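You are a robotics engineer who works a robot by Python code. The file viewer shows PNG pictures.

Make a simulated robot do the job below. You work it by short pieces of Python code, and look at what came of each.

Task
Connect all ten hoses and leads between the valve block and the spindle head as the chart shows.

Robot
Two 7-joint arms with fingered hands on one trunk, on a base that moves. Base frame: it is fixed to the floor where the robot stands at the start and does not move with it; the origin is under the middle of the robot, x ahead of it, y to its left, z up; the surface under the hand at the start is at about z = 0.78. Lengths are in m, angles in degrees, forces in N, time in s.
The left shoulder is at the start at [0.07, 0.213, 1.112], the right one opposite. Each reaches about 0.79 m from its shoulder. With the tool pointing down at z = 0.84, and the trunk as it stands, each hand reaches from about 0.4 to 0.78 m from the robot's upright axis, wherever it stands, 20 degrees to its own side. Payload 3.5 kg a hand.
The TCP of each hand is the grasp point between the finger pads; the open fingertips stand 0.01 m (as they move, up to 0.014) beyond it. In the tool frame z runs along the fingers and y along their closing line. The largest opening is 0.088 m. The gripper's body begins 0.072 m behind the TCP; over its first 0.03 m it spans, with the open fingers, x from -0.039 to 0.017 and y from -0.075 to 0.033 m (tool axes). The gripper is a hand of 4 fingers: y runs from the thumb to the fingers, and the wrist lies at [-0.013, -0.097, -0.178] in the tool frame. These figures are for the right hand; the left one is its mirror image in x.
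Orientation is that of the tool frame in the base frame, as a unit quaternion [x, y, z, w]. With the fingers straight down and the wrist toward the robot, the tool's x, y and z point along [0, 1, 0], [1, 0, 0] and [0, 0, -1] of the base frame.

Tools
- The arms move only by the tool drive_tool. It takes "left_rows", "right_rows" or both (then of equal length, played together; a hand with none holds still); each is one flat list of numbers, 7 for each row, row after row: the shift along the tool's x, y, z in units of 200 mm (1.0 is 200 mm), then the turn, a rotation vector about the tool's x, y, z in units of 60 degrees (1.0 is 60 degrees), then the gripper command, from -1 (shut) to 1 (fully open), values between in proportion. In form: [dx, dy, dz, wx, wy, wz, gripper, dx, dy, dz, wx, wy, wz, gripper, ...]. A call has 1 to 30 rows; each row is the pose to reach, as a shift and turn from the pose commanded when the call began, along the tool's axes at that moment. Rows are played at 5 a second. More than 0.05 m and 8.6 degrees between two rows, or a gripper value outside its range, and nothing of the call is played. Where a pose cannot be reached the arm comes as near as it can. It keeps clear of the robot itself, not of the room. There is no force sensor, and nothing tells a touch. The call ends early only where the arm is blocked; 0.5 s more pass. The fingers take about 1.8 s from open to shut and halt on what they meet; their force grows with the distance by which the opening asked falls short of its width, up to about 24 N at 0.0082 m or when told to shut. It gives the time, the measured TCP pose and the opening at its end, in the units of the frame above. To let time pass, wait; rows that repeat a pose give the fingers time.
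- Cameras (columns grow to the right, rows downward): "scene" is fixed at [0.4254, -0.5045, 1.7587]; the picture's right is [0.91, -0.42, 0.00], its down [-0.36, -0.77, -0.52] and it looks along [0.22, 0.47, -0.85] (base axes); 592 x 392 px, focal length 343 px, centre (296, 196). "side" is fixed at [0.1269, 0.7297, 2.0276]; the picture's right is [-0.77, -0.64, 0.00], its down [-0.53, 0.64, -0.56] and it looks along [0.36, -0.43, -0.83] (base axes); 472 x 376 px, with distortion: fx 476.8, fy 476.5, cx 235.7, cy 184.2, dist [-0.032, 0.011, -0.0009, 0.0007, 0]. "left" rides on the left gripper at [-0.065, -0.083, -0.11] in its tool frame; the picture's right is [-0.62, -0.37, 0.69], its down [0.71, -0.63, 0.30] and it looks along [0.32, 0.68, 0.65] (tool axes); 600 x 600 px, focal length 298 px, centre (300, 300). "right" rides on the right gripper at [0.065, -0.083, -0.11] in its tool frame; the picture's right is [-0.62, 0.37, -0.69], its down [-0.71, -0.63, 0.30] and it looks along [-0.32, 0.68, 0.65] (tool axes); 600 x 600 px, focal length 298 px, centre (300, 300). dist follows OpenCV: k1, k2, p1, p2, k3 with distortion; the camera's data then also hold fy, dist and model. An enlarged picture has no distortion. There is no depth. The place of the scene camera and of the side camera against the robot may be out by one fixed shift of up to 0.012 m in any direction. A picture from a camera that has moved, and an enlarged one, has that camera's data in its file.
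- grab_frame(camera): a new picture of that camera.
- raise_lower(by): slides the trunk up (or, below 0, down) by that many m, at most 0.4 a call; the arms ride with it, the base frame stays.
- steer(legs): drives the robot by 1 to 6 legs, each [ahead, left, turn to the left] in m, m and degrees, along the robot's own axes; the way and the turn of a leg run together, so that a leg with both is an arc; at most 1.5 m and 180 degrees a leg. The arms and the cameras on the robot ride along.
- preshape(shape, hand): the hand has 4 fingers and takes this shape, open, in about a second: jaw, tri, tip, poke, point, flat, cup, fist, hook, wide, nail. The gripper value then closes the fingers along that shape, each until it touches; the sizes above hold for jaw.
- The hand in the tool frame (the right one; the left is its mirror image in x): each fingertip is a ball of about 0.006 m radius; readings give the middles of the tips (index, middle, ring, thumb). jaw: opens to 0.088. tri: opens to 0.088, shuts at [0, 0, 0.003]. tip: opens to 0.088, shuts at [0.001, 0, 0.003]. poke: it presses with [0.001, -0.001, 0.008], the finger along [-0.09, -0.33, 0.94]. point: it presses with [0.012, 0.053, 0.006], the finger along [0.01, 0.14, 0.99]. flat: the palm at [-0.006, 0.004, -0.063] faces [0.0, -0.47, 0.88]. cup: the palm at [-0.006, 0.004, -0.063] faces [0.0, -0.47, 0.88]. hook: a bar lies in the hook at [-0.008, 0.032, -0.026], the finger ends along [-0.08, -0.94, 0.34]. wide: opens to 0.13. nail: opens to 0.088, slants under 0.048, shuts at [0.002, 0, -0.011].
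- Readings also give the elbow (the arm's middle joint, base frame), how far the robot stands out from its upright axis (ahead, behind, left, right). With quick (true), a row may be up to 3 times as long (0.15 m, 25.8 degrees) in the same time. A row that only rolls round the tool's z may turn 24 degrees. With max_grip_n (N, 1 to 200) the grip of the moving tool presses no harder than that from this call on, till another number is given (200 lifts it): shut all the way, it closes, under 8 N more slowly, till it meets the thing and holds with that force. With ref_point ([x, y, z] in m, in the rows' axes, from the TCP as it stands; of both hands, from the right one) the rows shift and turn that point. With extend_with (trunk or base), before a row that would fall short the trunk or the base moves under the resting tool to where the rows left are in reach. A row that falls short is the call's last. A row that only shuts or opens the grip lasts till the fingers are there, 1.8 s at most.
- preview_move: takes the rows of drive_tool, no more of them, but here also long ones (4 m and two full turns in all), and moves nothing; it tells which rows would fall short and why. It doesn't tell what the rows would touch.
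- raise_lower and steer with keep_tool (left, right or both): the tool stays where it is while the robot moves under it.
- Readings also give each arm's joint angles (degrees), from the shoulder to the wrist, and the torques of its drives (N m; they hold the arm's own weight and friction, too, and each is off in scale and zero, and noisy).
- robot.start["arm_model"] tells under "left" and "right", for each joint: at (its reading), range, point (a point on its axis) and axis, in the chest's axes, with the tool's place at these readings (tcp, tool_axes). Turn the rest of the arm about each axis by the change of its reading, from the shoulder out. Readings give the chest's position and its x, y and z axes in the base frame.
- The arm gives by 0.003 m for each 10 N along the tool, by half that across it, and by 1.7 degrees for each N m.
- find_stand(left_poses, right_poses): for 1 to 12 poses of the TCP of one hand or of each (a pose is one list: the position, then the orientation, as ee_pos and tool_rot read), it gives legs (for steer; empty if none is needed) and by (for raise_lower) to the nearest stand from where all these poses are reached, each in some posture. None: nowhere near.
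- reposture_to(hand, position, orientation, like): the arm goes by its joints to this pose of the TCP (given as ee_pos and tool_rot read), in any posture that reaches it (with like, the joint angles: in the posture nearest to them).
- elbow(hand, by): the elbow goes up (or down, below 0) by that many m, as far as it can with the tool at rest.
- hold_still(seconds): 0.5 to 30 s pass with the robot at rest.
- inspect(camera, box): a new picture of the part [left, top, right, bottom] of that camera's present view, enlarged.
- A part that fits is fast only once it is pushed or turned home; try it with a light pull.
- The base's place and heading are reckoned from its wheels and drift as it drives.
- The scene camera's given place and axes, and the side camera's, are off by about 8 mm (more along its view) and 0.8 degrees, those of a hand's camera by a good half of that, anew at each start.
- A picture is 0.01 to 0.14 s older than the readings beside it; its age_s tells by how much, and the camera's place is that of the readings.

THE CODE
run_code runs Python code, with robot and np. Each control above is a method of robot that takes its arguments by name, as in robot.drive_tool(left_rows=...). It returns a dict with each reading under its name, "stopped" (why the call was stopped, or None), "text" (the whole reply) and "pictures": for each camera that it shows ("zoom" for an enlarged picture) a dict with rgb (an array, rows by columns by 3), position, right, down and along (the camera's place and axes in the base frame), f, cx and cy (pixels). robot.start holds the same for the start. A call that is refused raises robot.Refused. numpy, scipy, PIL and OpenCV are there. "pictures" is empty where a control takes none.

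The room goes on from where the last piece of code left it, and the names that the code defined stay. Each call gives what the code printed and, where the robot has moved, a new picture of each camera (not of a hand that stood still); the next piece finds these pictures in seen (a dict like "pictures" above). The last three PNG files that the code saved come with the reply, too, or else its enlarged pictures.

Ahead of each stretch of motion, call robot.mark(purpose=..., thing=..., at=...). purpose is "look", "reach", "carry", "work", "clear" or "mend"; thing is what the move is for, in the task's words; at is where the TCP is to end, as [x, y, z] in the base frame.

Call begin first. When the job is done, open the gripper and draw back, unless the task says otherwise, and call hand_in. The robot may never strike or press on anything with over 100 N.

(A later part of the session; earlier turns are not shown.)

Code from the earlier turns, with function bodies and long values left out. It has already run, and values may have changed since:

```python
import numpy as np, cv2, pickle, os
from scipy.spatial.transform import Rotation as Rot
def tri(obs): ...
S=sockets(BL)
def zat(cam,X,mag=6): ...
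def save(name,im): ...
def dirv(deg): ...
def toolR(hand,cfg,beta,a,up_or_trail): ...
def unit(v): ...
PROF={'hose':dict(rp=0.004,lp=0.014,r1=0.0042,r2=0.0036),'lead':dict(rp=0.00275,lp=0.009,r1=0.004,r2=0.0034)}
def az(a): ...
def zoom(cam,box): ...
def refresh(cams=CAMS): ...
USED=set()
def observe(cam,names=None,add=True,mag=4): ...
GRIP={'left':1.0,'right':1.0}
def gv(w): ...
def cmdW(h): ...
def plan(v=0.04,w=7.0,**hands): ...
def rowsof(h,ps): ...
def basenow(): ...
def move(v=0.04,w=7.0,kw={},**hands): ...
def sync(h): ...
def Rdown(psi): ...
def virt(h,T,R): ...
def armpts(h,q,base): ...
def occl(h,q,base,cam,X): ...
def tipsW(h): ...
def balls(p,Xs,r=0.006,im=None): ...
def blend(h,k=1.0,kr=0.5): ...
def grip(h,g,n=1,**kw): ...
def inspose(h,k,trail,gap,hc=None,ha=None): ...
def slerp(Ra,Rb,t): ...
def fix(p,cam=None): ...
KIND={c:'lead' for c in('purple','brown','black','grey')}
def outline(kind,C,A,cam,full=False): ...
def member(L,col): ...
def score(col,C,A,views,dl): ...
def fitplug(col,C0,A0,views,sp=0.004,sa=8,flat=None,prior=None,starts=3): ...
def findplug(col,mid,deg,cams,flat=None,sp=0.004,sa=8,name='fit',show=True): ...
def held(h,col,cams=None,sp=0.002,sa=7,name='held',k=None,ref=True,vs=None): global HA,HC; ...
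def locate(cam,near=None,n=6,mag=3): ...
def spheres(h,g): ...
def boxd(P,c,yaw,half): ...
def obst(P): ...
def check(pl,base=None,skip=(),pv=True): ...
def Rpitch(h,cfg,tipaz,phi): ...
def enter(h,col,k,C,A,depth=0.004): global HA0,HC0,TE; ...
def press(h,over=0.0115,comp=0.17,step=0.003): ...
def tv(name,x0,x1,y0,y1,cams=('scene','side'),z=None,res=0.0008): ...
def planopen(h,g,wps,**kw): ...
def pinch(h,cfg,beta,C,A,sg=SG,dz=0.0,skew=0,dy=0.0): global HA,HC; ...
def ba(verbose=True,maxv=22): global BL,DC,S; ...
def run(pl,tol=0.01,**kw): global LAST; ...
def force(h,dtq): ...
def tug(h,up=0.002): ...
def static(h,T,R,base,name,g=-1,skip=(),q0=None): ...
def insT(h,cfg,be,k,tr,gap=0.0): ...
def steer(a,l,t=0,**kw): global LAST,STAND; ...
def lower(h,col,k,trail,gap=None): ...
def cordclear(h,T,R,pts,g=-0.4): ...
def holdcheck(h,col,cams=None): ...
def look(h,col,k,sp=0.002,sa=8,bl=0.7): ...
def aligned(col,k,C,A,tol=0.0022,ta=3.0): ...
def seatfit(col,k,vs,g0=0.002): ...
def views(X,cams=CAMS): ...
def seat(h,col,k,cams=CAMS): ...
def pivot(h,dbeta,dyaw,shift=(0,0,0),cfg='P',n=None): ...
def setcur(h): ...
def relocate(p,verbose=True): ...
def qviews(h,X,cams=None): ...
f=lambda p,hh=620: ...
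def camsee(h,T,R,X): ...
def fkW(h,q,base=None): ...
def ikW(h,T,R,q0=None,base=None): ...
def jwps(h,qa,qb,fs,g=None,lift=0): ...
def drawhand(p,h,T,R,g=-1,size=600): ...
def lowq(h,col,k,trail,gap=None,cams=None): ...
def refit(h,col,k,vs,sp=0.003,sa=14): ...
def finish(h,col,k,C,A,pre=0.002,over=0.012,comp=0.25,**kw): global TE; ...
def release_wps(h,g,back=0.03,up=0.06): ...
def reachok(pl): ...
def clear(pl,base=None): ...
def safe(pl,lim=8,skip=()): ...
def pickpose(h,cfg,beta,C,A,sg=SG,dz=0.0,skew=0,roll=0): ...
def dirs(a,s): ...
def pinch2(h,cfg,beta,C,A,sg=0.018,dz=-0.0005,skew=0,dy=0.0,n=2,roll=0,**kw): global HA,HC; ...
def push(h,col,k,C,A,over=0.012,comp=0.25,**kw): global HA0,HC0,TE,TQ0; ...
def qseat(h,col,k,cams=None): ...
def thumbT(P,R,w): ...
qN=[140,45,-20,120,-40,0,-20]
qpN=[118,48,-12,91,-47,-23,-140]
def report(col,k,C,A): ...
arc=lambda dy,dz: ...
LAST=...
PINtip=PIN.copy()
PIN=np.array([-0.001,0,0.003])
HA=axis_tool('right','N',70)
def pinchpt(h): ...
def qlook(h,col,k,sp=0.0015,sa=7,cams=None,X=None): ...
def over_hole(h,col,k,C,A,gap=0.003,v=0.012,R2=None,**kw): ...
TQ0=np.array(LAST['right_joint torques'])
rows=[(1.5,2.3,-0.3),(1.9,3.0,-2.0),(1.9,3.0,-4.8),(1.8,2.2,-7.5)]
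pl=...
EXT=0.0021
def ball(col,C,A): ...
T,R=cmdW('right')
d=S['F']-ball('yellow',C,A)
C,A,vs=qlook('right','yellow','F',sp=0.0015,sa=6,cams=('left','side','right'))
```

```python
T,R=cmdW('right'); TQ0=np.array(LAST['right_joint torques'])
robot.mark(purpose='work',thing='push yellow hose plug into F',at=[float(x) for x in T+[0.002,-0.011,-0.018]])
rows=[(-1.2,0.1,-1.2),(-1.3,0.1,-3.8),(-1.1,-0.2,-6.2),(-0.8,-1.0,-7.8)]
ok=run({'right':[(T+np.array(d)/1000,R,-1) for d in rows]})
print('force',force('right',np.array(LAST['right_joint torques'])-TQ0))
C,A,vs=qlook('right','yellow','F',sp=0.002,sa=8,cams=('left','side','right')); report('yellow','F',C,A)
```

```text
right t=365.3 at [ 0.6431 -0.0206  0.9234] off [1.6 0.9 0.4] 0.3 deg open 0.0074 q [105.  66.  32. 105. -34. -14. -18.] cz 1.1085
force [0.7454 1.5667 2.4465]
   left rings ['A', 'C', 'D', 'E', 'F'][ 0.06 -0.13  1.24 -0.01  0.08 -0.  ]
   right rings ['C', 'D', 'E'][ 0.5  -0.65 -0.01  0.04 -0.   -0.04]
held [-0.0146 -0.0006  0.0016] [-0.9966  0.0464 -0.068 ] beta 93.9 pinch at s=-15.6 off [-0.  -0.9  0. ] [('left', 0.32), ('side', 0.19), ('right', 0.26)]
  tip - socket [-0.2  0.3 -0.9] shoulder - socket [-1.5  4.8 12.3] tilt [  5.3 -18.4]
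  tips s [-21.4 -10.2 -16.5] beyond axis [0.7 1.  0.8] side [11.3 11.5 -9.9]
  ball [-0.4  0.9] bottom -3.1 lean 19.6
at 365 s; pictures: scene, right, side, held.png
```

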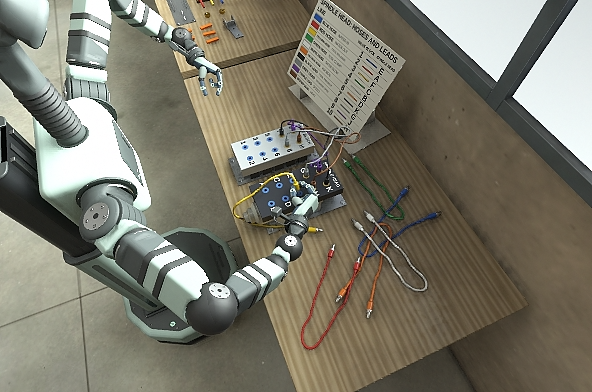

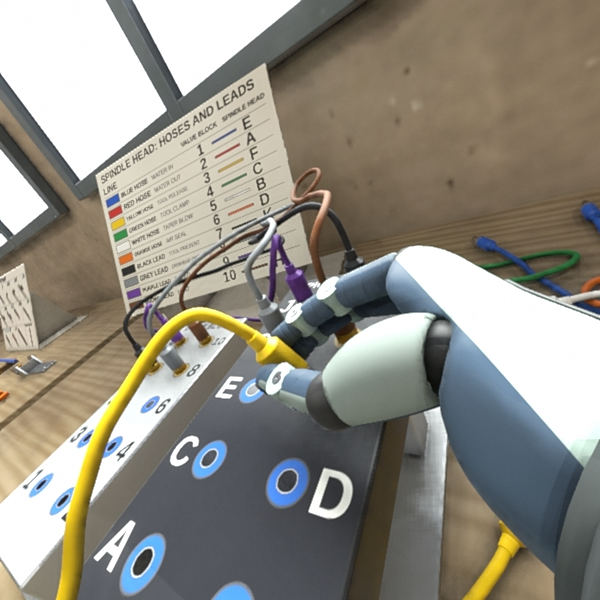

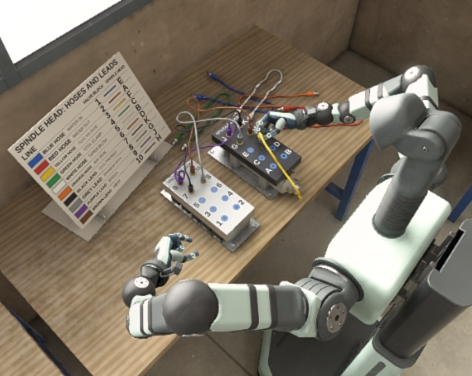

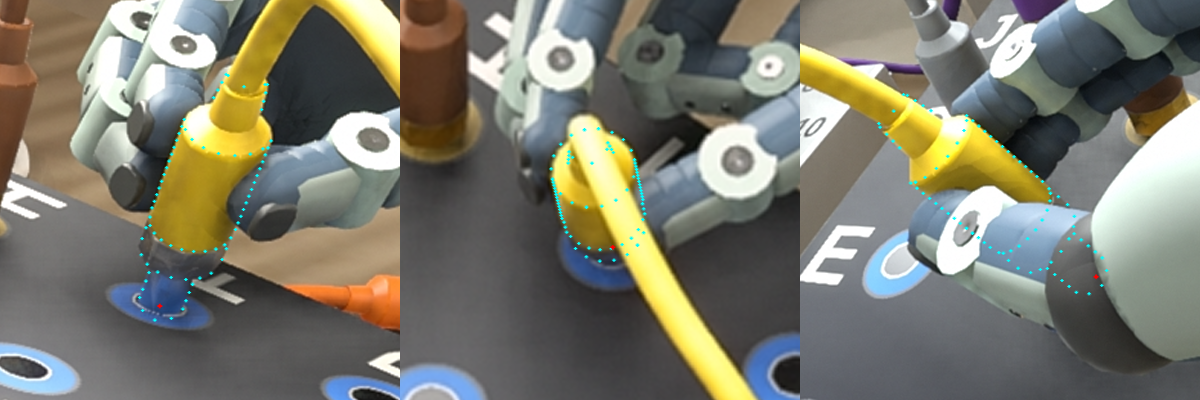

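```python
T,R=cmdW('right')
rows=[(0.3,-1.8,-1.0),(0.9,-4.5,-1.4),(1.5,-7.4,-1.6),(2.0,-10.0,-2.0)]
ok=run({'right':[(T+np.array(d)/1000,R,-1) for d in rows]})
print('force',force('right',np.array(LAST['right_joint torques'])-TQ0))
HA=R.T@unit(np.array([0,-0.06,-1])); HC=PIN+0.014*HA
C,A,vs=qlook('right','yellow','F',sp=0.002,sa=8,cams=('left','side','right')); report('yellow','F',C,A)
```

```text
right t=366.5 at [ 0.6426 -0.0293  0.9245] off [-0.9  2.2  3.5] 0.6 deg open 0.0075 q [105.  66.  32. 103. -34. -16. -18.] cz 1.1085
force [-0.2574  4.2523  3.0918]
   left rings ['A', 'C', 'D', 'E', 'F'][-0.31  0.77  0.71 -0.04  0.05  0.1 ]
   right rings ['C', 'D', 'E'][ 0.74 -0.43  1.54  0.01  0.12 -0.04]
held [-0.0124 -0.002   0.0074] [-0.984  -0.0109  0.1778] beta 79.8 pinch at s=-14.8 off [-0.3 -0.8 -1.6] [('left', 0.36), ('side', 0.25), ('right', 0.23)]
  tip - socket [ 0.  -0.1 -3. ] shoulder - socket [-0.7  1.1 10.9] tilt [ 2.9 -4.5]
  tips s [-24.7 -10.5 -19.5] beyond axis [ 1.3 -1.   0.5] side [  9.4   9.2 -12.6]
  ball [-0.1  0.1] bottom -5.1 lean 5.4
at 367 s; pictures: scene, right, side, held.png
```

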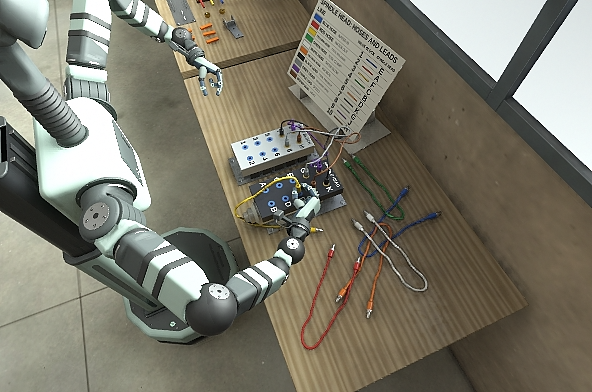

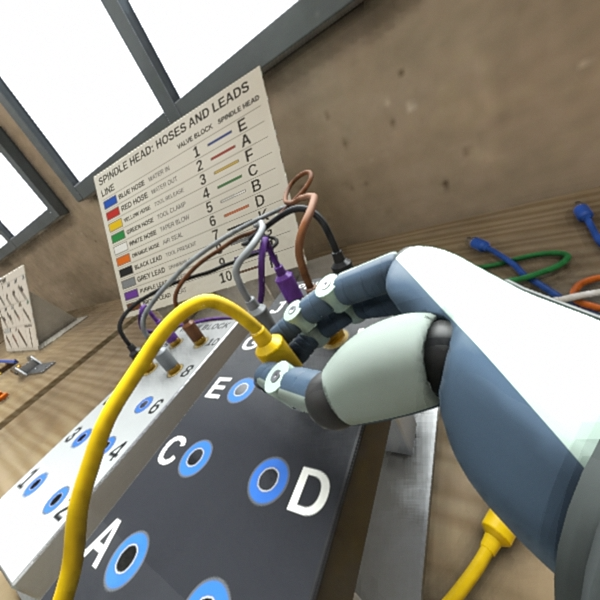

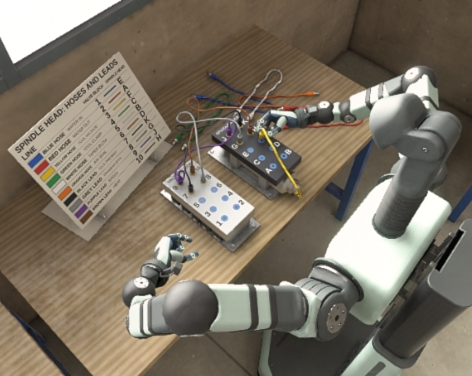

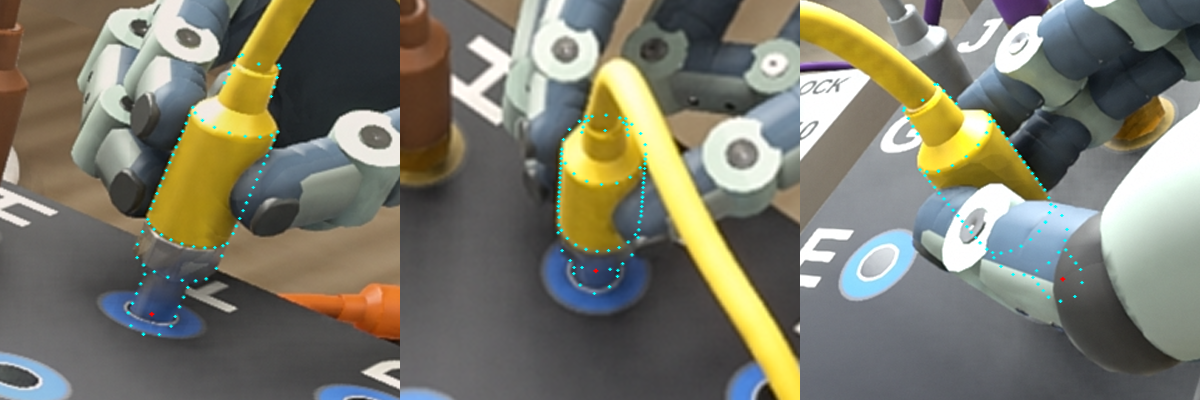

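```python
T,R=cmdW('right'); pc=T+R@PIN
spec=[(0.3,-0.8,-2.0,-3),(0.5,-1.6,-5.0,-6.5),(0.3,-2.2,-8.0,-9.5),(0.1,-2.4,-11.0,-11),(0,-2.2,-14.0,-11),(0,-1.8,-17.0,-11),(0,-1.5,-19.0,-11)]
ps=[]
for x,y,z,a in spec:
    R2=R@Rot.from_euler('y',a,degrees=True).as_matrix(); ps.append((pc+np.array([x,y,z])/1000-R2@PIN,R2,-1))
pl={'right':ps}; check(pl)
TE=pc+np.array([0.5,0.5,-10.4+4.5])/1000-R2@PIN
ok=run(pl,tol=0.025,max_grip_n=20); print('force',force('right',np.array(LAST['right_joint torques'])-TQ0))
USED.add('F'); C,A,vs=qseat('right','yellow','F',cams=('left','side','right'))
```

```text
right 7 rows; margin (38, 2) err 0.0000 end q [109.  67.  32. 106. -21. -11. -26.] {'spindle': (-1.5, 'ttip', 6), 'pH': (18.5, 'idip', 0)}
every row is in reach
right t=368.4 at [ 0.6447 -0.0314  0.9097] off [1.2 1.2 7.2] 0.8 deg open 0.008 q [113.  66.  28. 107. -24. -11. -24.] cz 1.1078
force [-2.7434 -1.6765 12.4878]
   left rings ['A', 'C', 'D', 'E'][-0.38 -0.08  0.04  0.03 -0.05  0.04]
   right rings ['C', 'D', 'E'][ 0.79 -0.27  0.6   0.04  0.21 -0.01]
seat yellow F gap 0.7 xy [-0. -0.] top leans [-0.3  1.7] [('left', 0.35), ('side', 0.26), ('right', 0.2)]
at 368 s; pictures: scene, right, side, seat.png
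```

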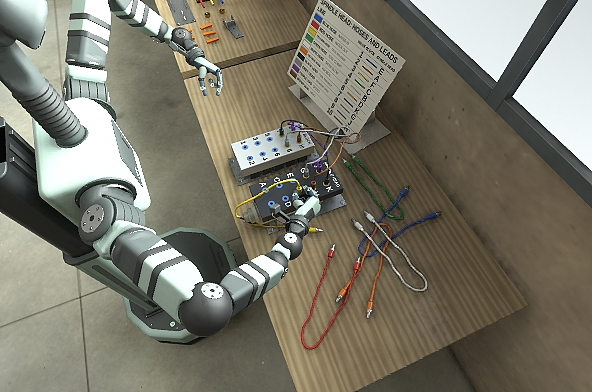

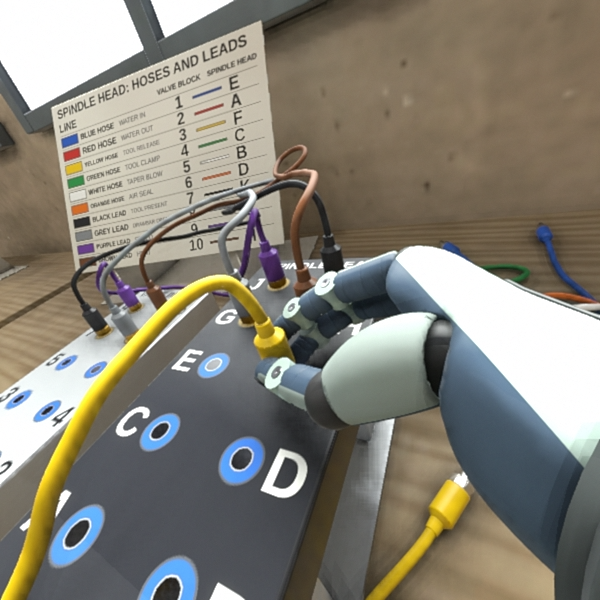

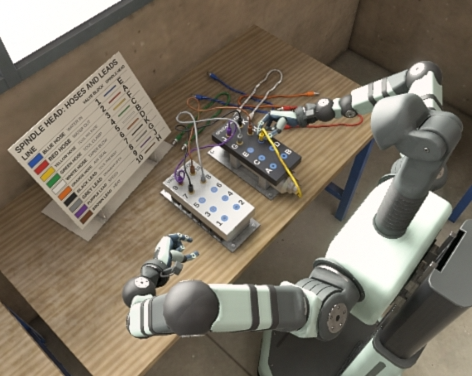

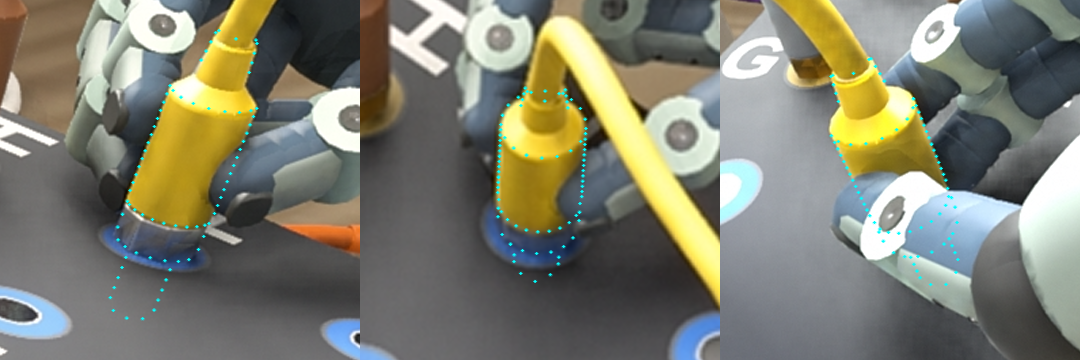

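```python
T,R=cmdW('right')
ok=run({'right':[(T+[-0.0002,0,-0.0018],R,-1),(T+[-0.0004,0,-0.0035],R,-1)]},tol=0.025); print('force',force('right',np.array(LAST['right_joint torques'])-TQ0))
C,A,vs=qseat('right','yellow','F',cams=('left','side','right'))
ok=tug('right',0.002); C,A,vs=qseat('right','yellow','F',cams=('left','side','right'))
```

```text
right t=369.3 at [ 0.6448 -0.0337  0.9097] off [ 1.7 -1.1 10.7] 1.0 deg open 0.0082 q [112.  66.  28. 106. -25. -11. -24.] cz 1.109
force [-2.5312 -1.4753 14.7743]
   left rings ['A', 'C', 'D', 'E'][-0.41 -0.02 -0.09  0.03 -0.04  0.05]
   right rings ['C', 'D', 'E'][ 1.17 -1.01  0.56  0.08  0.09 -0.04]
seat yellow F gap 0.5 xy [0. 0.] top leans [0.5 1.5] [('left', 0.35), ('side', 0.26), ('right', 0.2)]
right t=370.1 at [ 0.6439 -0.0324  0.9117] off [-0.1 -1.8 -5.9] 0.7 deg open 0.0071 q [116.  66.  27. 108. -21. -10. -24.] cz 1.1082
force on hand [-1.1 -2.4 -5.7]
   left rings ['A', 'C', 'D', 'E'][-0.19 -0.2  -0.03  0.    0.04  0.04]
   right rings ['C', 'D', 'E'][ 1.02 -0.12 -0.41  0.05  0.13  0.01]
seat yellow F gap 0.7 xy [0.1 0. ] top leans [-0.3  2.3] [('left', 0.34), ('side', 0.26), ('right', 0.19)]
at 370 s; pictures: scene, side, seat.png
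```

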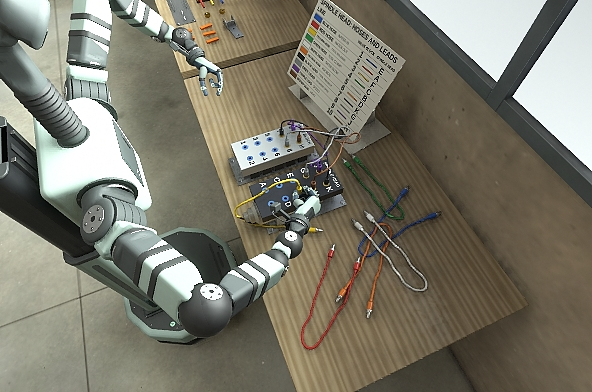

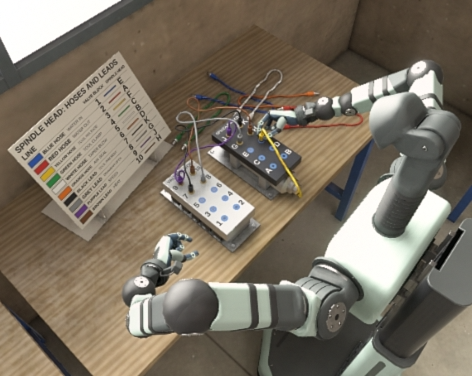

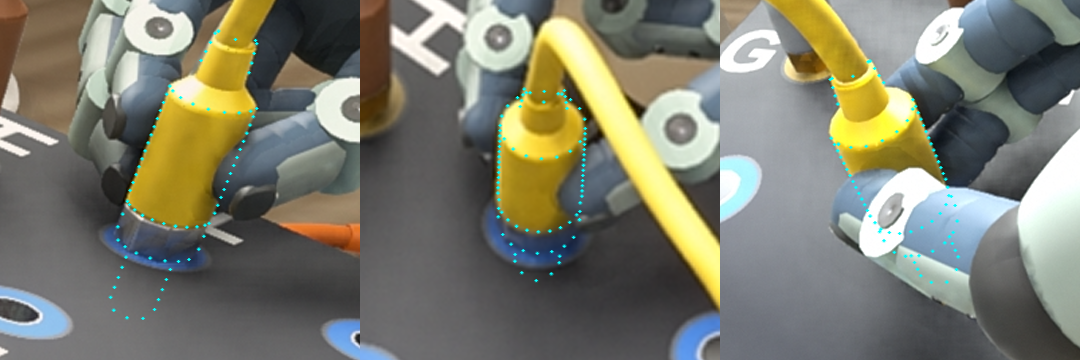

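```python
refresh(['scene','side'])
Cy,Ay=findplug('yellow',(0.655,-0.11),-30,('right','scene'),flat=0.7877,sp=0.005,sa=10,name='fit')
PIN=PINtip.copy(); b=basenow()
for be in (50,58):
    for roll in (0,12,-12):
        static('right',*pickpose('right','N',be,Cy,Ay,0.018,roll=roll),b,'N %d roll %d'%(be,roll),g=-0.4,q0=qpN)
for tr in (225,240,260,285): static('right',*insT('right','N',53,'3',tr),b,'3 N %d'%tr,q0=qN)
def Rag(h,cfg,be,al,ga):
    a=dirs(al,-ga); u=dirs(al,90-ga); return toolR(h,cfg,be,a,u)
q=qpN
for T,al,ga in (([0.60,-0.16,0.83],325,5),([0.55,-0.13,0.95],300,35),([0.58,0,1.08],260,58),([0.68,0.15,1.10],238,68),([0.64,0.23,1.0],240,88)):
    q=static('right',np.array(T),Rag('right','N',55,al,ga),b,'%s'%T,q0=q)
```

```text
fit shoulder [ 0.6637 -0.1129  0.7877] dir -28.6 slope 0.0 [('right', 0.6), ('scene', 0.15)]
N 50 roll 0            [ 118   40    3  114  -27   27 -122] e 0.000 m 30 {'spindle': (-4, 'imcp')}
N 50 roll 12           [ 111   50    7  111  -39   21 -131] e 0.000 m 33 {'table': (14, 'cam'), 'spindle': (6, 'imcp')}
N 50 roll -12          [ 122   29    4  115  -10   29 -110] e 0.000 m 29 {'table': (20, 'ipip'), 'spindle': (-13, 'imcp')}
N 58 roll 0            [ 121   38    2  111  -22   18 -112] e 0.000 m 33 {'spindle': (0, 'imcp')}
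N 58 roll 12           [ 115   49    5  109  -33   13 -120] e 0.000 m 35 {'spindle': (11, 'ipip')}
N 58 roll -12          [ 124   27    3  111   -8   18 -101] e 0.000 m 33 {'spindle': (-11, 'imcp')}
3 N 225                [ 61  16  90 116   0  98 -25] e 0.000 m 17 {'valve': (14, 'rpip')}
3 N 240                [101   3  64 116  69  62  73] e 0.000 m 15 {'valve': (14, 'rpip')}
3 N 260                [111  15  41 118  -2  48  13] e 0.000 m 26 {'valve': (14, 'rpip')}
3 N 285                [111  18  33 107 -21  14  -9] e 0.000 m 37 {'valve': (14, 'rpip')}
[0.6, -0.16, 0.83]     [ 137   39  -17  121  -27   15 -110] e 0.000 m 23 {}
[0.55, -0.13, 0.95]    [154   7 -40 127 -46  -7 -52] e 0.000 m 16 {}
[0.58, 0, 1.08]        [170 -15 -21 130 -37  -8  22] e 0.049 m 0 {}
[0.68, 0.15, 1.1]      [151   8  48 104  46  -4  48] e 0.000 m 19 {}
[0.64, 0.23, 1.0]      [130   4  59 118  54  37  72] e 0.000 m 26 {}
at 370 s; pictures: fit.png
```

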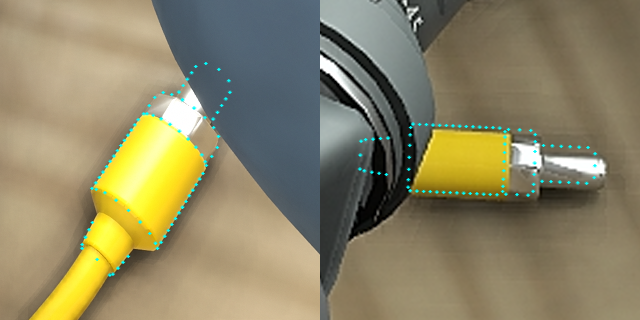

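```python
g=gv(0.027); Cy=np.array([0.6645,-0.1142,0.7877])
Tp,Rp=pickpose('right','N',56,Cy,Ay,0.018,roll=8); static('right',Tp,Rp,basenow(),'pick',g=-0.45,q0=qpN)
T,R=cmdW('right'); Tq=Tp+[0.0,-0.045,0.10]
wr=[(T-R[:,2]*0.03,R,g,0.02),(T+[-0.002,-0.07,0.02],slerp(R,Rp,0.25),g),(Tq,Rp,gv(0.05))]
pl=planopen('right',g,wr)
if safe(pl):
    robot.mark(purpose='clear',thing='yellow hose plug in F',at=[float(x) for x in wr[1][0]]); grip('right',g)
    robot.mark(purpose='reach',thing='second yellow hose plug',at=[float(x) for x in Tp]); ok=run(pl)
    LAST=robot.preshape(shape='tip',hand='right'); GRIP['right']=1.0
    refresh(); blend('right')
    Cy,Ay=findplug('yellow',Cy-0.016*Ay,Ay,('right','scene'),flat=0.7877,sp=0.003,sa=8,name='fit')
    C,A,vs=qseat('right','yellow','F',cams=('left','side','scene'))
```

```text
pick                   [ 117   45    3  110  -31   17 -120] e 0.000 m 34 {'spindle': (7, 'imcp')}
right 18 rows; margin (29, 10) err 0.0000 end q [ 133.   78.   31.  115.   16.    3. -130.] {'spindle': (16.1, 'rdip', 0), 'pH': (11.8, 'itip', 0), 'pF': (3.2, 'ttip', 0)}
right t=371.5 at [ 0.6443 -0.0305  0.9168] off [ 0.3  0.1 -0.8] 0.2 deg open 0.0288 q [116.  66.  27. 108. -21. -10. -24.] cz 1.1084
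right t=375.3 at [ 0.6471 -0.1507  0.8908] off [ 0.1 -0.6  0.6] 0.4 deg open 0.0494 q [ 147.   62.    2.  116.   -4.    3. -121.] cz 1.1092
fit shoulder [ 0.6615 -0.1147  0.7877] dir -30.1 slope 0.0 [('right', 0.49), ('scene', 0.1)]
   left rings ['A', 'C', 'D', 'E'][-0.22 -0.12 -0.04  0.01  0.04  0.03]
seat yellow F gap 0.8 xy [-0.   0.2] top leans [-1.2  2. ] [('left', 0.44), ('side', 0.29), ('scene', 0.27)]
at 376 s; pictures: scene, right, side, fit.png, seat.png
```

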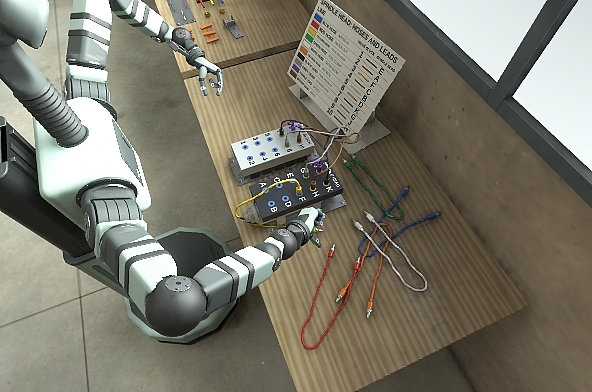

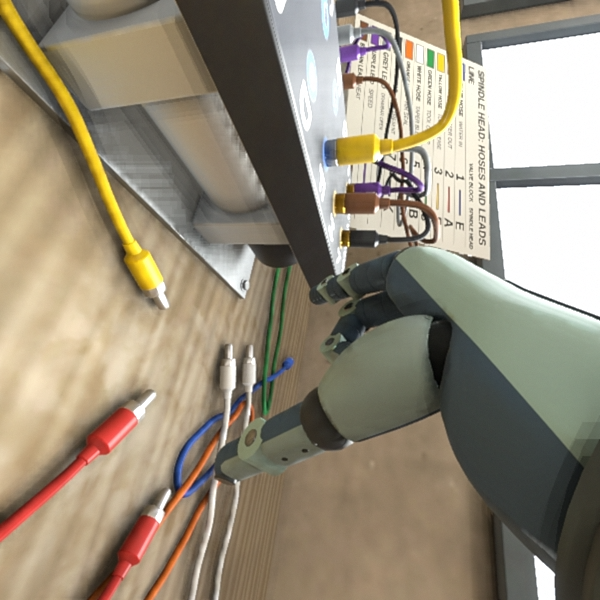

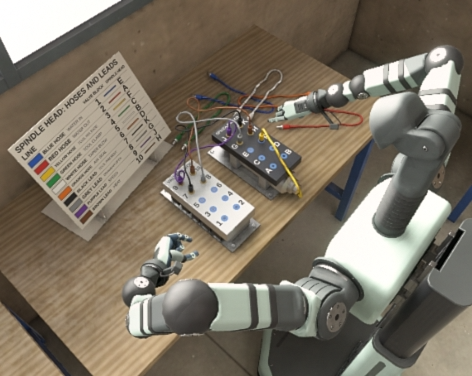

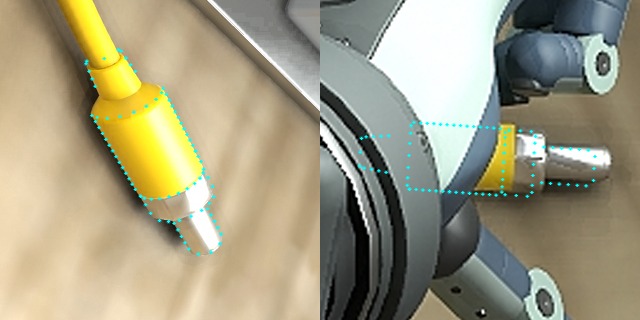

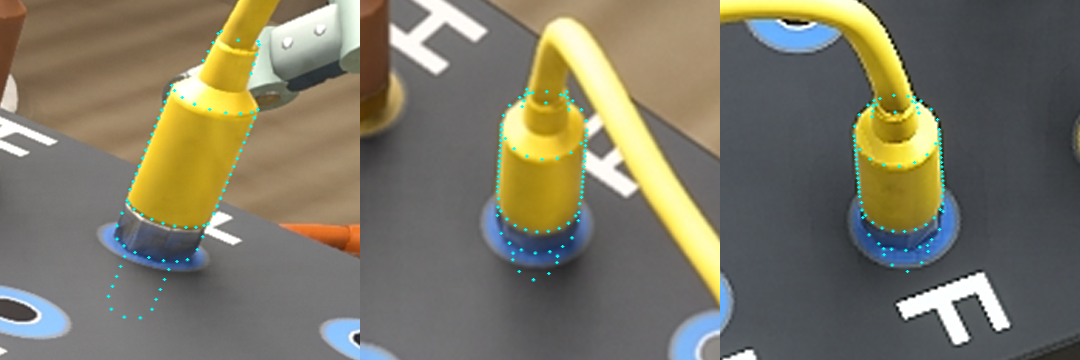

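```python
Cy=np.array([0.663,-0.1145,0.7877]); Tp,Rp=pickpose('right','N',56,Cy,Ay,0.018,roll=8)
T,R=cmdW('right')
pl=plan(v=0.022,right=[(Tp+[-0.001,-0.025,0.06],Rp,gv(0.04)),(Tp+[0,-0.003,0.02],Rp,gv(0.027))])
if safe(pl,lim=6):
    ok=run(pl); refresh(); print(blend('right'))
    C1,A1=findplug('yellow',Cy-0.016*Ay,Ay,('right',),flat=0.7877,sp=0.003,sa=6,name='fit')
    C2,A2=findplug('yellow',Cy-0.016*Ay,Ay,('right','scene'),sp=0.003,sa=6,name='fit2')
```

```text
right 8 rows; margin (24, 0) err 0.0000 end q [ 119.   57.   15.  113.  -16.   16. -124.] {'table': (20.0, 'ttip', 7), 'spindle': (9.2, 'imcp', 7)}
right t=378.3 at [ 0.6453 -0.1076  0.8102] off [-0.5  0.3  0. ] 0.3 deg open 0.0245 q [ 120.   56.   13.  114.  -17.   16. -124.] cz 1.1092
[ 0.5769 -1.06   -1.7886]
fit shoulder [ 0.6605 -0.115   0.7877] dir -30.3 slope 0.0 [('right', 0.32)]
fit2 shoulder [ 0.6644 -0.1145  0.7861] dir -29.6 slope -0.3 [('right', 0.35), ('scene', 0.37)]
at 378 s; pictures: scene, right, side, fit.png, fit2.png
```

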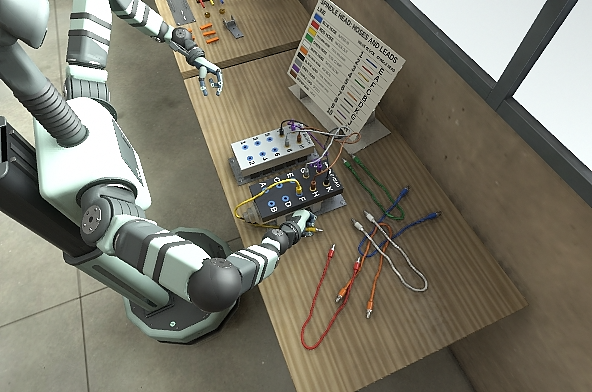

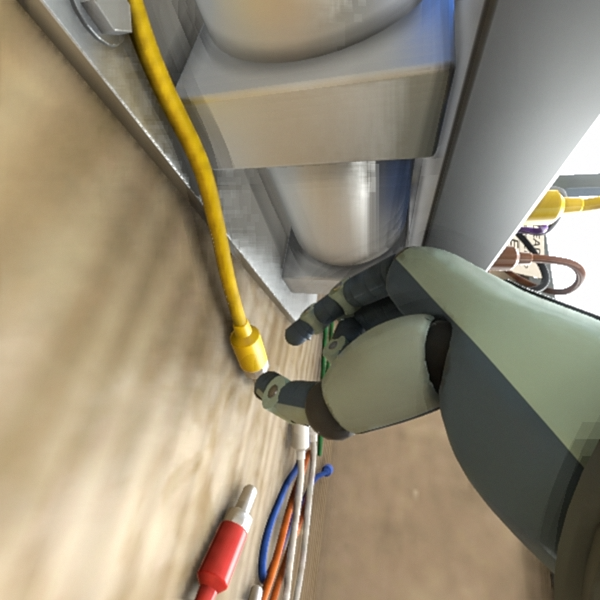

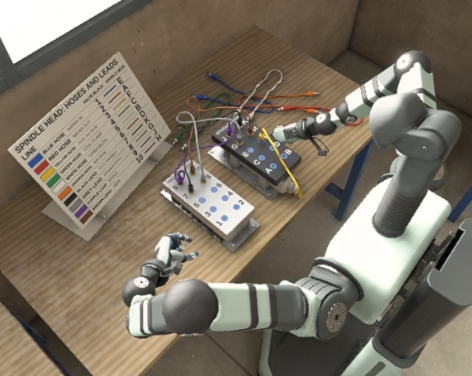

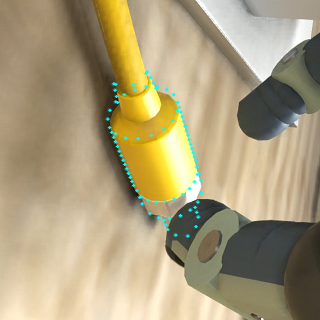

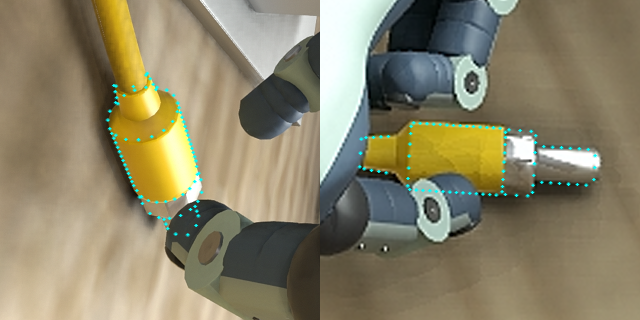

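```python
Cy=np.array([0.6642,-0.1143,0.7872]); Ay=dirv(-29.8)
Tp,Rp=pinch2('right','N',56,Cy,Ay,sg=0.018,dz=-0.0003,roll=7,max_grip_n=18)
C,A,vs=qlook('right','yellow',None,cams=('right','scene'))
```

```text
right t=379.4 at [ 0.6471 -0.1038  0.7921] off [0.1 1.  2.7] 0.4 deg open 0.0272 q [ 115.   54.   14.  112.  -20.   17. -125.] cz 1.1093
right t=381.3 at [ 0.6479 -0.1043  0.79  ] off [0.9 0.5 0.6] 0.4 deg open 0.0112 q [ 115.   54.   14.  112.  -20.   17. -125.] cz 1.1092
[ 0.0012  0.0095  0.0027 -0.0009 -0.0119  0.0012]
   right rings []
held [-0.0146 -0.0011  0.0124] [-0.8322 -0.0317  0.5536] beta 56.4 pinch at s=-18.0 off [-0.3 -0.7 -0.5] [('right', 0.14), ('scene', 0.26)]
  tips s [-18.3 -16.7] beyond axis [ 0.4 -2.5] side [ 11.  -10.4]
at 381 s; pictures: scene, right, side, held.png
```

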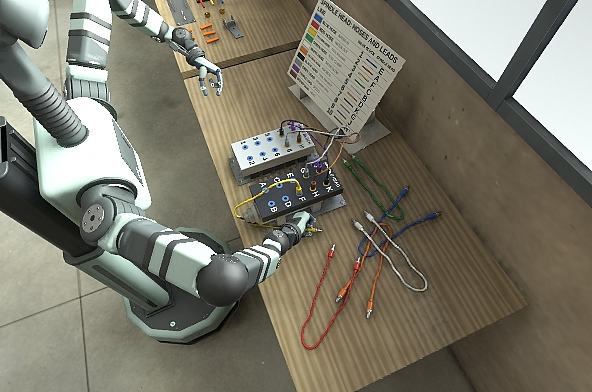

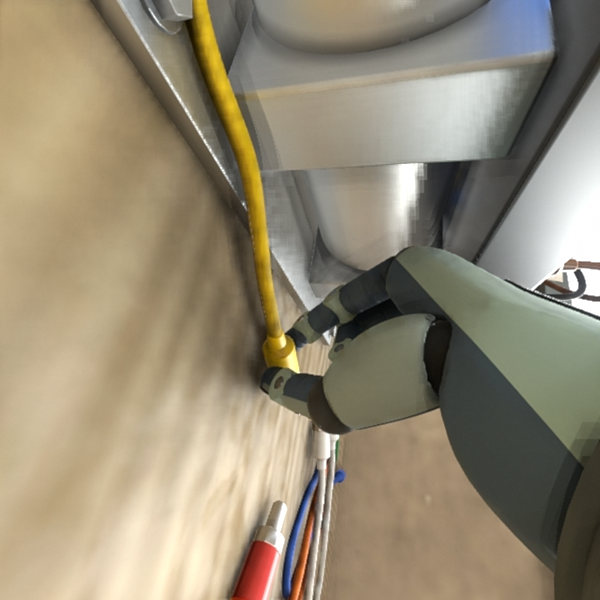

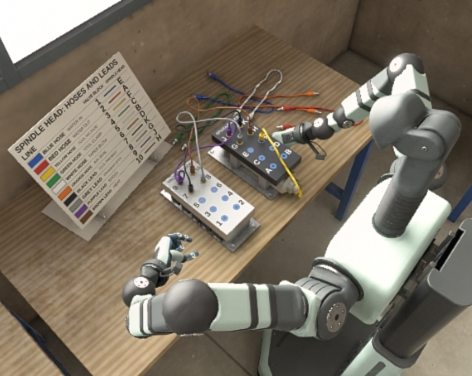

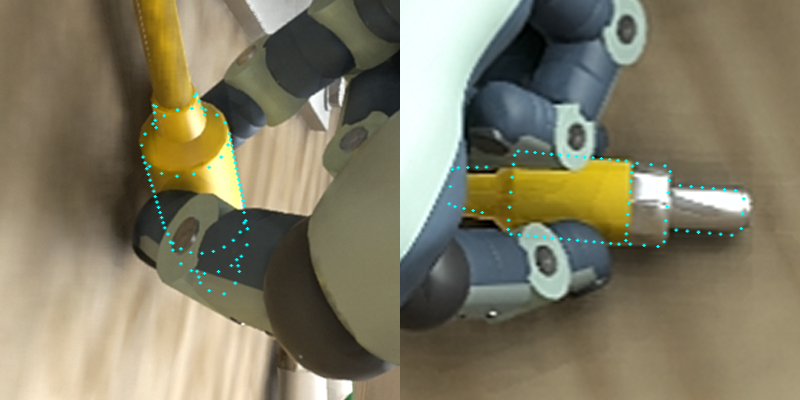

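```python
T,R=cmdW('right'); Th,Rh=inspose('right','3',255,0.03)
def RagH(al,ga,ha=None):
    ha=HA if ha is None else ha
    u=unit(np.array([0,0,-1.])+ha[2]*ha); Mt=np.stack([ha,u,np.cross(ha,u)],1); a=dirs(al,-ga); d=dirs(al,90-ga)
    return np.stack([a,d,np.cross(a,d)],1)@Mt.T
wr=[(T+[-0.006,-0.014,0.016],R,-1,0.015),(np.array([0.60,-0.165,0.84]),RagH(322,8)),(np.array([0.565,-0.14,0.95]),RagH(300,35)),(np.array([0.615,-0.01,1.05]),RagH(268,58)),
    (np.array([0.69,0.13,1.09]),RagH(248,70)),(np.array([0.645,0.215,1.01]),RagH(254,87)),(Th+[0.003,0,0.03],Rh),(Th,Rh,-1,0.02)]
print(safe(plan(v=0.035,w=6,right=wr),lim=6))
pl=plan(v=0.035,w=6,right=wr[:5])
if safe(pl,lim=6):
    robot.mark(purpose='carry',thing='second yellow hose plug to socket 3',at=[float(x) for x in Th]); ok=run(pl)
```

```text
right 29 rows; margin (1, 11) err 0.0000 end q [112.  17.  45. 121.   2.  54.  16.] {'table': (3.7, 'ttip', 0), 'spindle': (7.3, 'imcp', 0)}
True
right 22 rows; margin (1, 11) err 0.0000 end q [152.  14.  37. 108.  26.   1.  35.] {'table': (3.6, 'ttip', 0), 'spindle': (7.3, 'imcp', 0)}
right t=386.9 at [0.6897 0.129  1.0927] off [-0.3 -1.   2.7] 0.2 deg open 0.0002 q [162.  -0.  18. 109.   3.  -2.  46.] cz 1.1082
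at 387 s; pictures: scene, right, side
```

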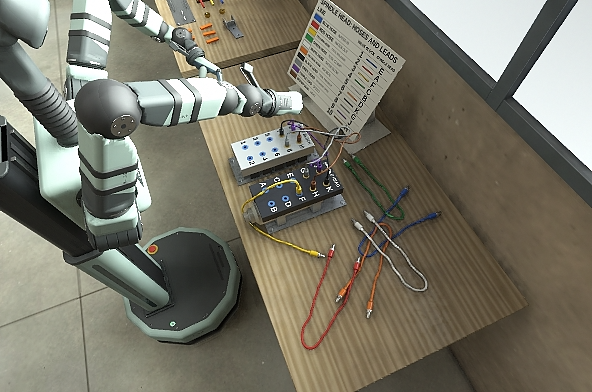

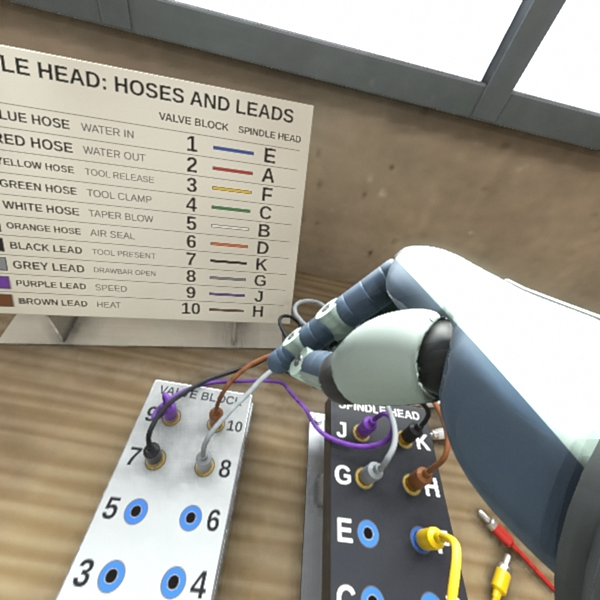

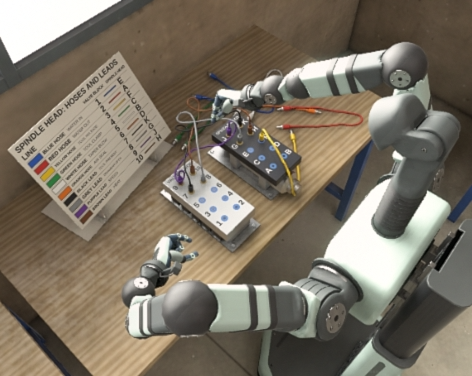

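```python
a=zoom('scene',[225,165,345,275]); b_=zat('side',[0.5,-0.04,0.85],5); refresh(['left']); c=zat('left',[0.5,-0.04,0.85],3)
f=lambda p,hh=560: cv2.resize(p['rgb'],(int(p['rgb'].shape[1]*hh/p['rgb'].shape[0]),hh),interpolation=cv2.INTER_CUBIC)
save('z',np.hstack([f(a),f(b_)])); save('z2',f(c,700))
```

```text
at 391 s; pictures: z.png, z2.png
```

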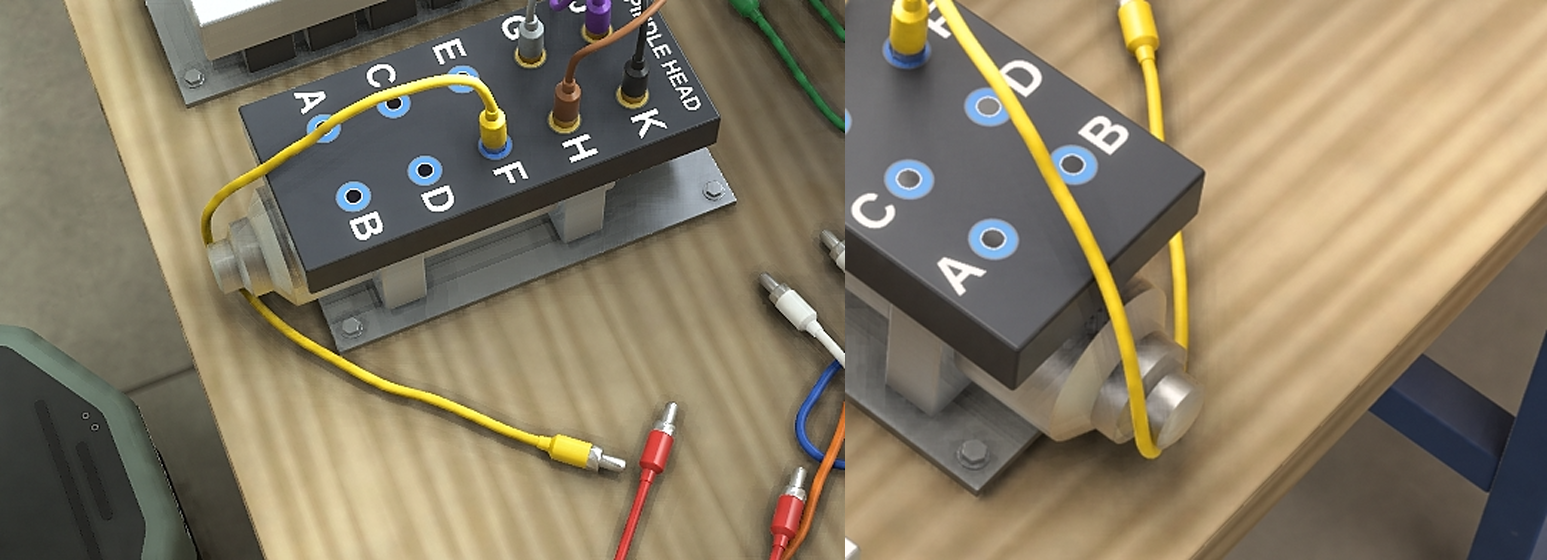

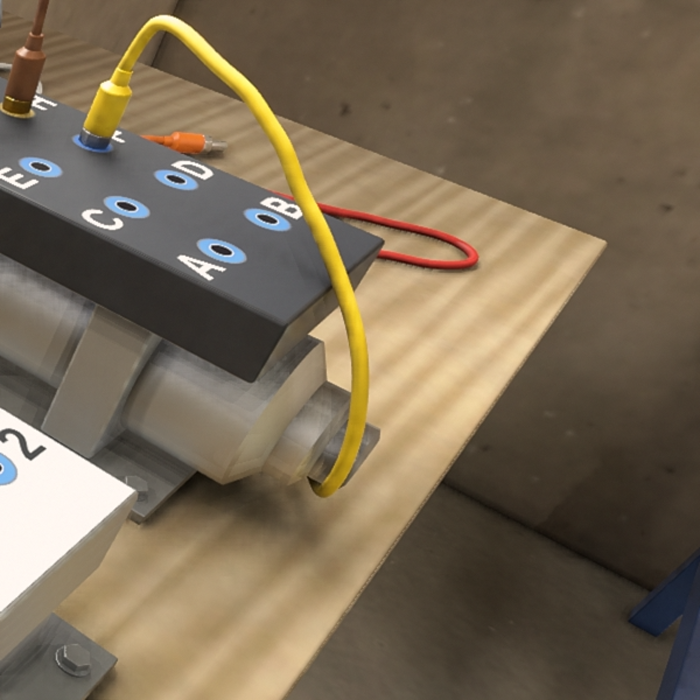

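```python
Xn,e=tri([(fix(a),np.array([214,272])*392/560),(fix(b_),np.array([337,410])*376/560)]); print('nose tip',Xn,e)
Cy,Ay=findplug('yellow',(0.612,-0.178),-48,('scene','side'),flat=0.7877,sp=0.005,sa=10,name='fit')
_obst0=obst
def obst(P):
    d=_obst0(P); d['nose']=boxd(P,np.array([(Xn[0]+0.52)/2,Xn[1],Xn[2]]),-0.047,np.array([(0.52-Xn[0])/2,0.03,0.03])); return d
for B in (basenow(),[0.10,0.30,0,1.11],[0.08,0.22,0,1.11]):
    print(B); q=static('right',*pickpose('right','N',50,Cy,Ay,0.018),B,'pick',g=-0.4,q0=qpN)
    for T,al,ga in (([0.53,-0.17,0.81],295,3),([0.44,-0.15,0.83],275,10),([0.43,-0.14,0.95],272,35),([0.56,-0.03,1.04],262,55),([0.68,0.13,1.08],248,70),([0.64,0.22,1.0],254,88)):
        q=static('right',np.array(T),Rag('right','N',50,al,ga),B,'%s'%T,q0=q)
    static('right',*insT('right','N',53,'3',250),B,'3',q0=q)
```

```text
nose tip [0.4712 0.0028 0.8283] [0.0018558122843078562, 0.0018558122843077675]
fit shoulder [ 0.6331 -0.191   0.7877] dir -43.4 slope 0.0 [('scene', 0.45), ('side', 0.37)]
[0.1261, 0.1671, 0.3, 1.1082]
pick                   [ 123   46   -5  118  -27   35 -119] e 0.000 m 26 {}
[0.53, -0.17, 0.81]    [131  47  -6 139 -11  62 -97] e 0.000 m 5 {}
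[0.44, -0.15, 0.83]    [ 139   99   -4  144  -15   88 -137] e 0.097 m 0 {}
[0.43, -0.14, 0.95]    [ 160  129   14  144  -68  114 -172] e 0.229 m 0 {}
[0.56, -0.03, 1.04]    [ 170  146   -7  144  -34  114 -172] e 0.287 m 0 {}
[0.68, 0.13, 1.08]     [ 170  146  -24  144  -20  114 -157] e 0.480 m 0 {}
[0.64, 0.22, 1.0]      [ 170  146  -33  144  -24  114 -140] e 0.468 m 0 {}
3                      [ 170  146  -42  137  -29   84 -131] e 0.317 m 0 {'valve': (14, 'rpip')}
[0.1, 0.3, 0, 1.11]
pick                   [ 124   54  -12   94  -30   10 -116] e 0.000 m 46 {}
[0.53, -0.17, 0.81]    [ 138   47  -30  119  -29   35 -102] e 0.000 m 25 {}
[0.44, -0.15, 0.83]    [140  34 -43 138 -34  49 -82] e 0.000 m 6 {}
[0.43, -0.14, 0.95]    [148  10 -73 134 -59   0 -56] e 0.000 m 10 {}
[0.56, -0.03, 1.04]    [154  -5 -52 119 -55  -9  -1] e 0.000 m 16 {}
[0.68, 0.13, 1.08]     [160  -1  -6 106 -15  -8  36] e 0.000 m 10 {}
[0.64, 0.22, 1.0]      [147  18  13 122  -9  22  25] e 0.000 m 22 {}
3                      [118  28  20 124 -21  45   2] e 0.000 m 20 {'valve': (14, 'rpip')}
[0.08, 0.22, 0, 1.11]
pick                   [ 121   47   -3  102  -23   22 -113] e 0.000 m 42 {}
[0.53, -0.17, 0.81]    [134  48  -8 126  -8  47 -95] e 0.000 m 18 {}
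[0.44, -0.15, 0.83]    [136  31  -5 144  27  59 -32] e 0.004 m 0 {}
[0.43, -0.14, 0.95]    [152  -2 -60 144 -51   8 -48] e 0.009 m 0 {}
[0.56, -0.03, 1.04]    [163  -8 -30 123 -36  -7   7] e 0.000 m 7 {}
[0.68, 0.13, 1.08]     [153   6  21 100  13  -9  34] e 0.000 m 17 {}
[0.64, 0.22, 1.0]      [135  18  38 113  14  23  31] e 0.000 m 31 {}
3                      [111  20  40 116   3  49  18] e 0.000 m 28 {'valve': (14, 'rpip')}
at 393 s; pictures: fit.png
```

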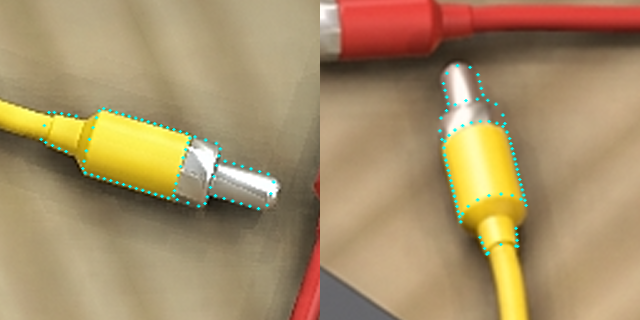

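```python
b=basenow(); Tp,Rp=pickpose('right','N',50,Cy,Ay,0.018)
robot.mark(purpose='mend',thing='pick up the slipped yellow hose plug',at=[float(x) for x in Tp])
steer(0.08-b[0],0.28-b[1]); observe('left'); observe('right'); ba()
T,R=cmdW('right'); g=gv(0.028)
wr=[(np.array([0.61,0.05,1.07]),slerp(R,Rp,0.35),g),(np.array([0.60,-0.15,0.96]),slerp(R,Rp,0.8),g),(Tp+[0,0,0.06],Rp,g),(Tp+[0,0,0.02],Rp,g,0.025)]
pl=planopen('right',g,wr,v=0.045,w=7.5)
if safe(pl):
    ok=run(pl); refresh(); print(blend('right'))
    C1,A1=findplug('yellow',Cy-0.016*Ay,Ay,('right',),flat=0.7877,sp=0.003,sa=6,name='fit')
    C2,A2=findplug('yellow',Cy-0.016*Ay,Ay,('right','scene','side'),sp=0.003,sa=6,name='fit2')
```

```text
None [0.0799, 0.2777, 0.4]
left 1(-1.4,2.0) 2(-1.3,2.2) 3(-1.5,2.1) 4(-1.5,2.2) 5(-1.6,2.2) 6(-1.6,2.3) C(-1.3,2.9) A(-1.2,2.8) B(-1.1,3.0) D(-1.2,3.1)
right 1(-1.1,1.7) 2(-1.1,1.6) 3(-1.0,1.7) 4(-1.0,1.6) 5(-0.9,1.7) 6(-0.9,1.6) C(-0.9,1.2) E(-0.8,1.1)
ba: rms 0.18 valve shift [-0.  -0.1 -0.1] z 0.8601249712017034 odo [-0.21  0.28 -0.14] left [0.6 1.8 2.1]| right [ 1.6 -2.   3.6] last [ 0.14  0.47  0.58 -0.02 -0.03 -0.02]
right 17 rows; margin (7, 4) err 0.0000 end q [ 112.   79.   37.   97.    7.    8. -137.] {'table': (21.8, 'itip', 16)}
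right t=403.2 at [ 0.6184 -0.1781  0.8113] off [-0.2 -0.8  1.3] 0.2 deg open 0.0277 q [ 124.   40.  -21.   96.  -37.   15. -104.] cz 1.1071
[ 0.0155  1.3112 -1.4919]
fit shoulder [ 0.6315 -0.1906  0.7877] dir -42.3 slope 0.0 [('right', 0.34)]
fit2 shoulder [ 0.6332 -0.1911  0.787 ] dir -42.7 slope -0.4 [('right', 0.37), ('scene', 0.44), ('side', 0.06)]
at 403 s; pictures: scene, right, left, side, fit.png, fit2.png
```

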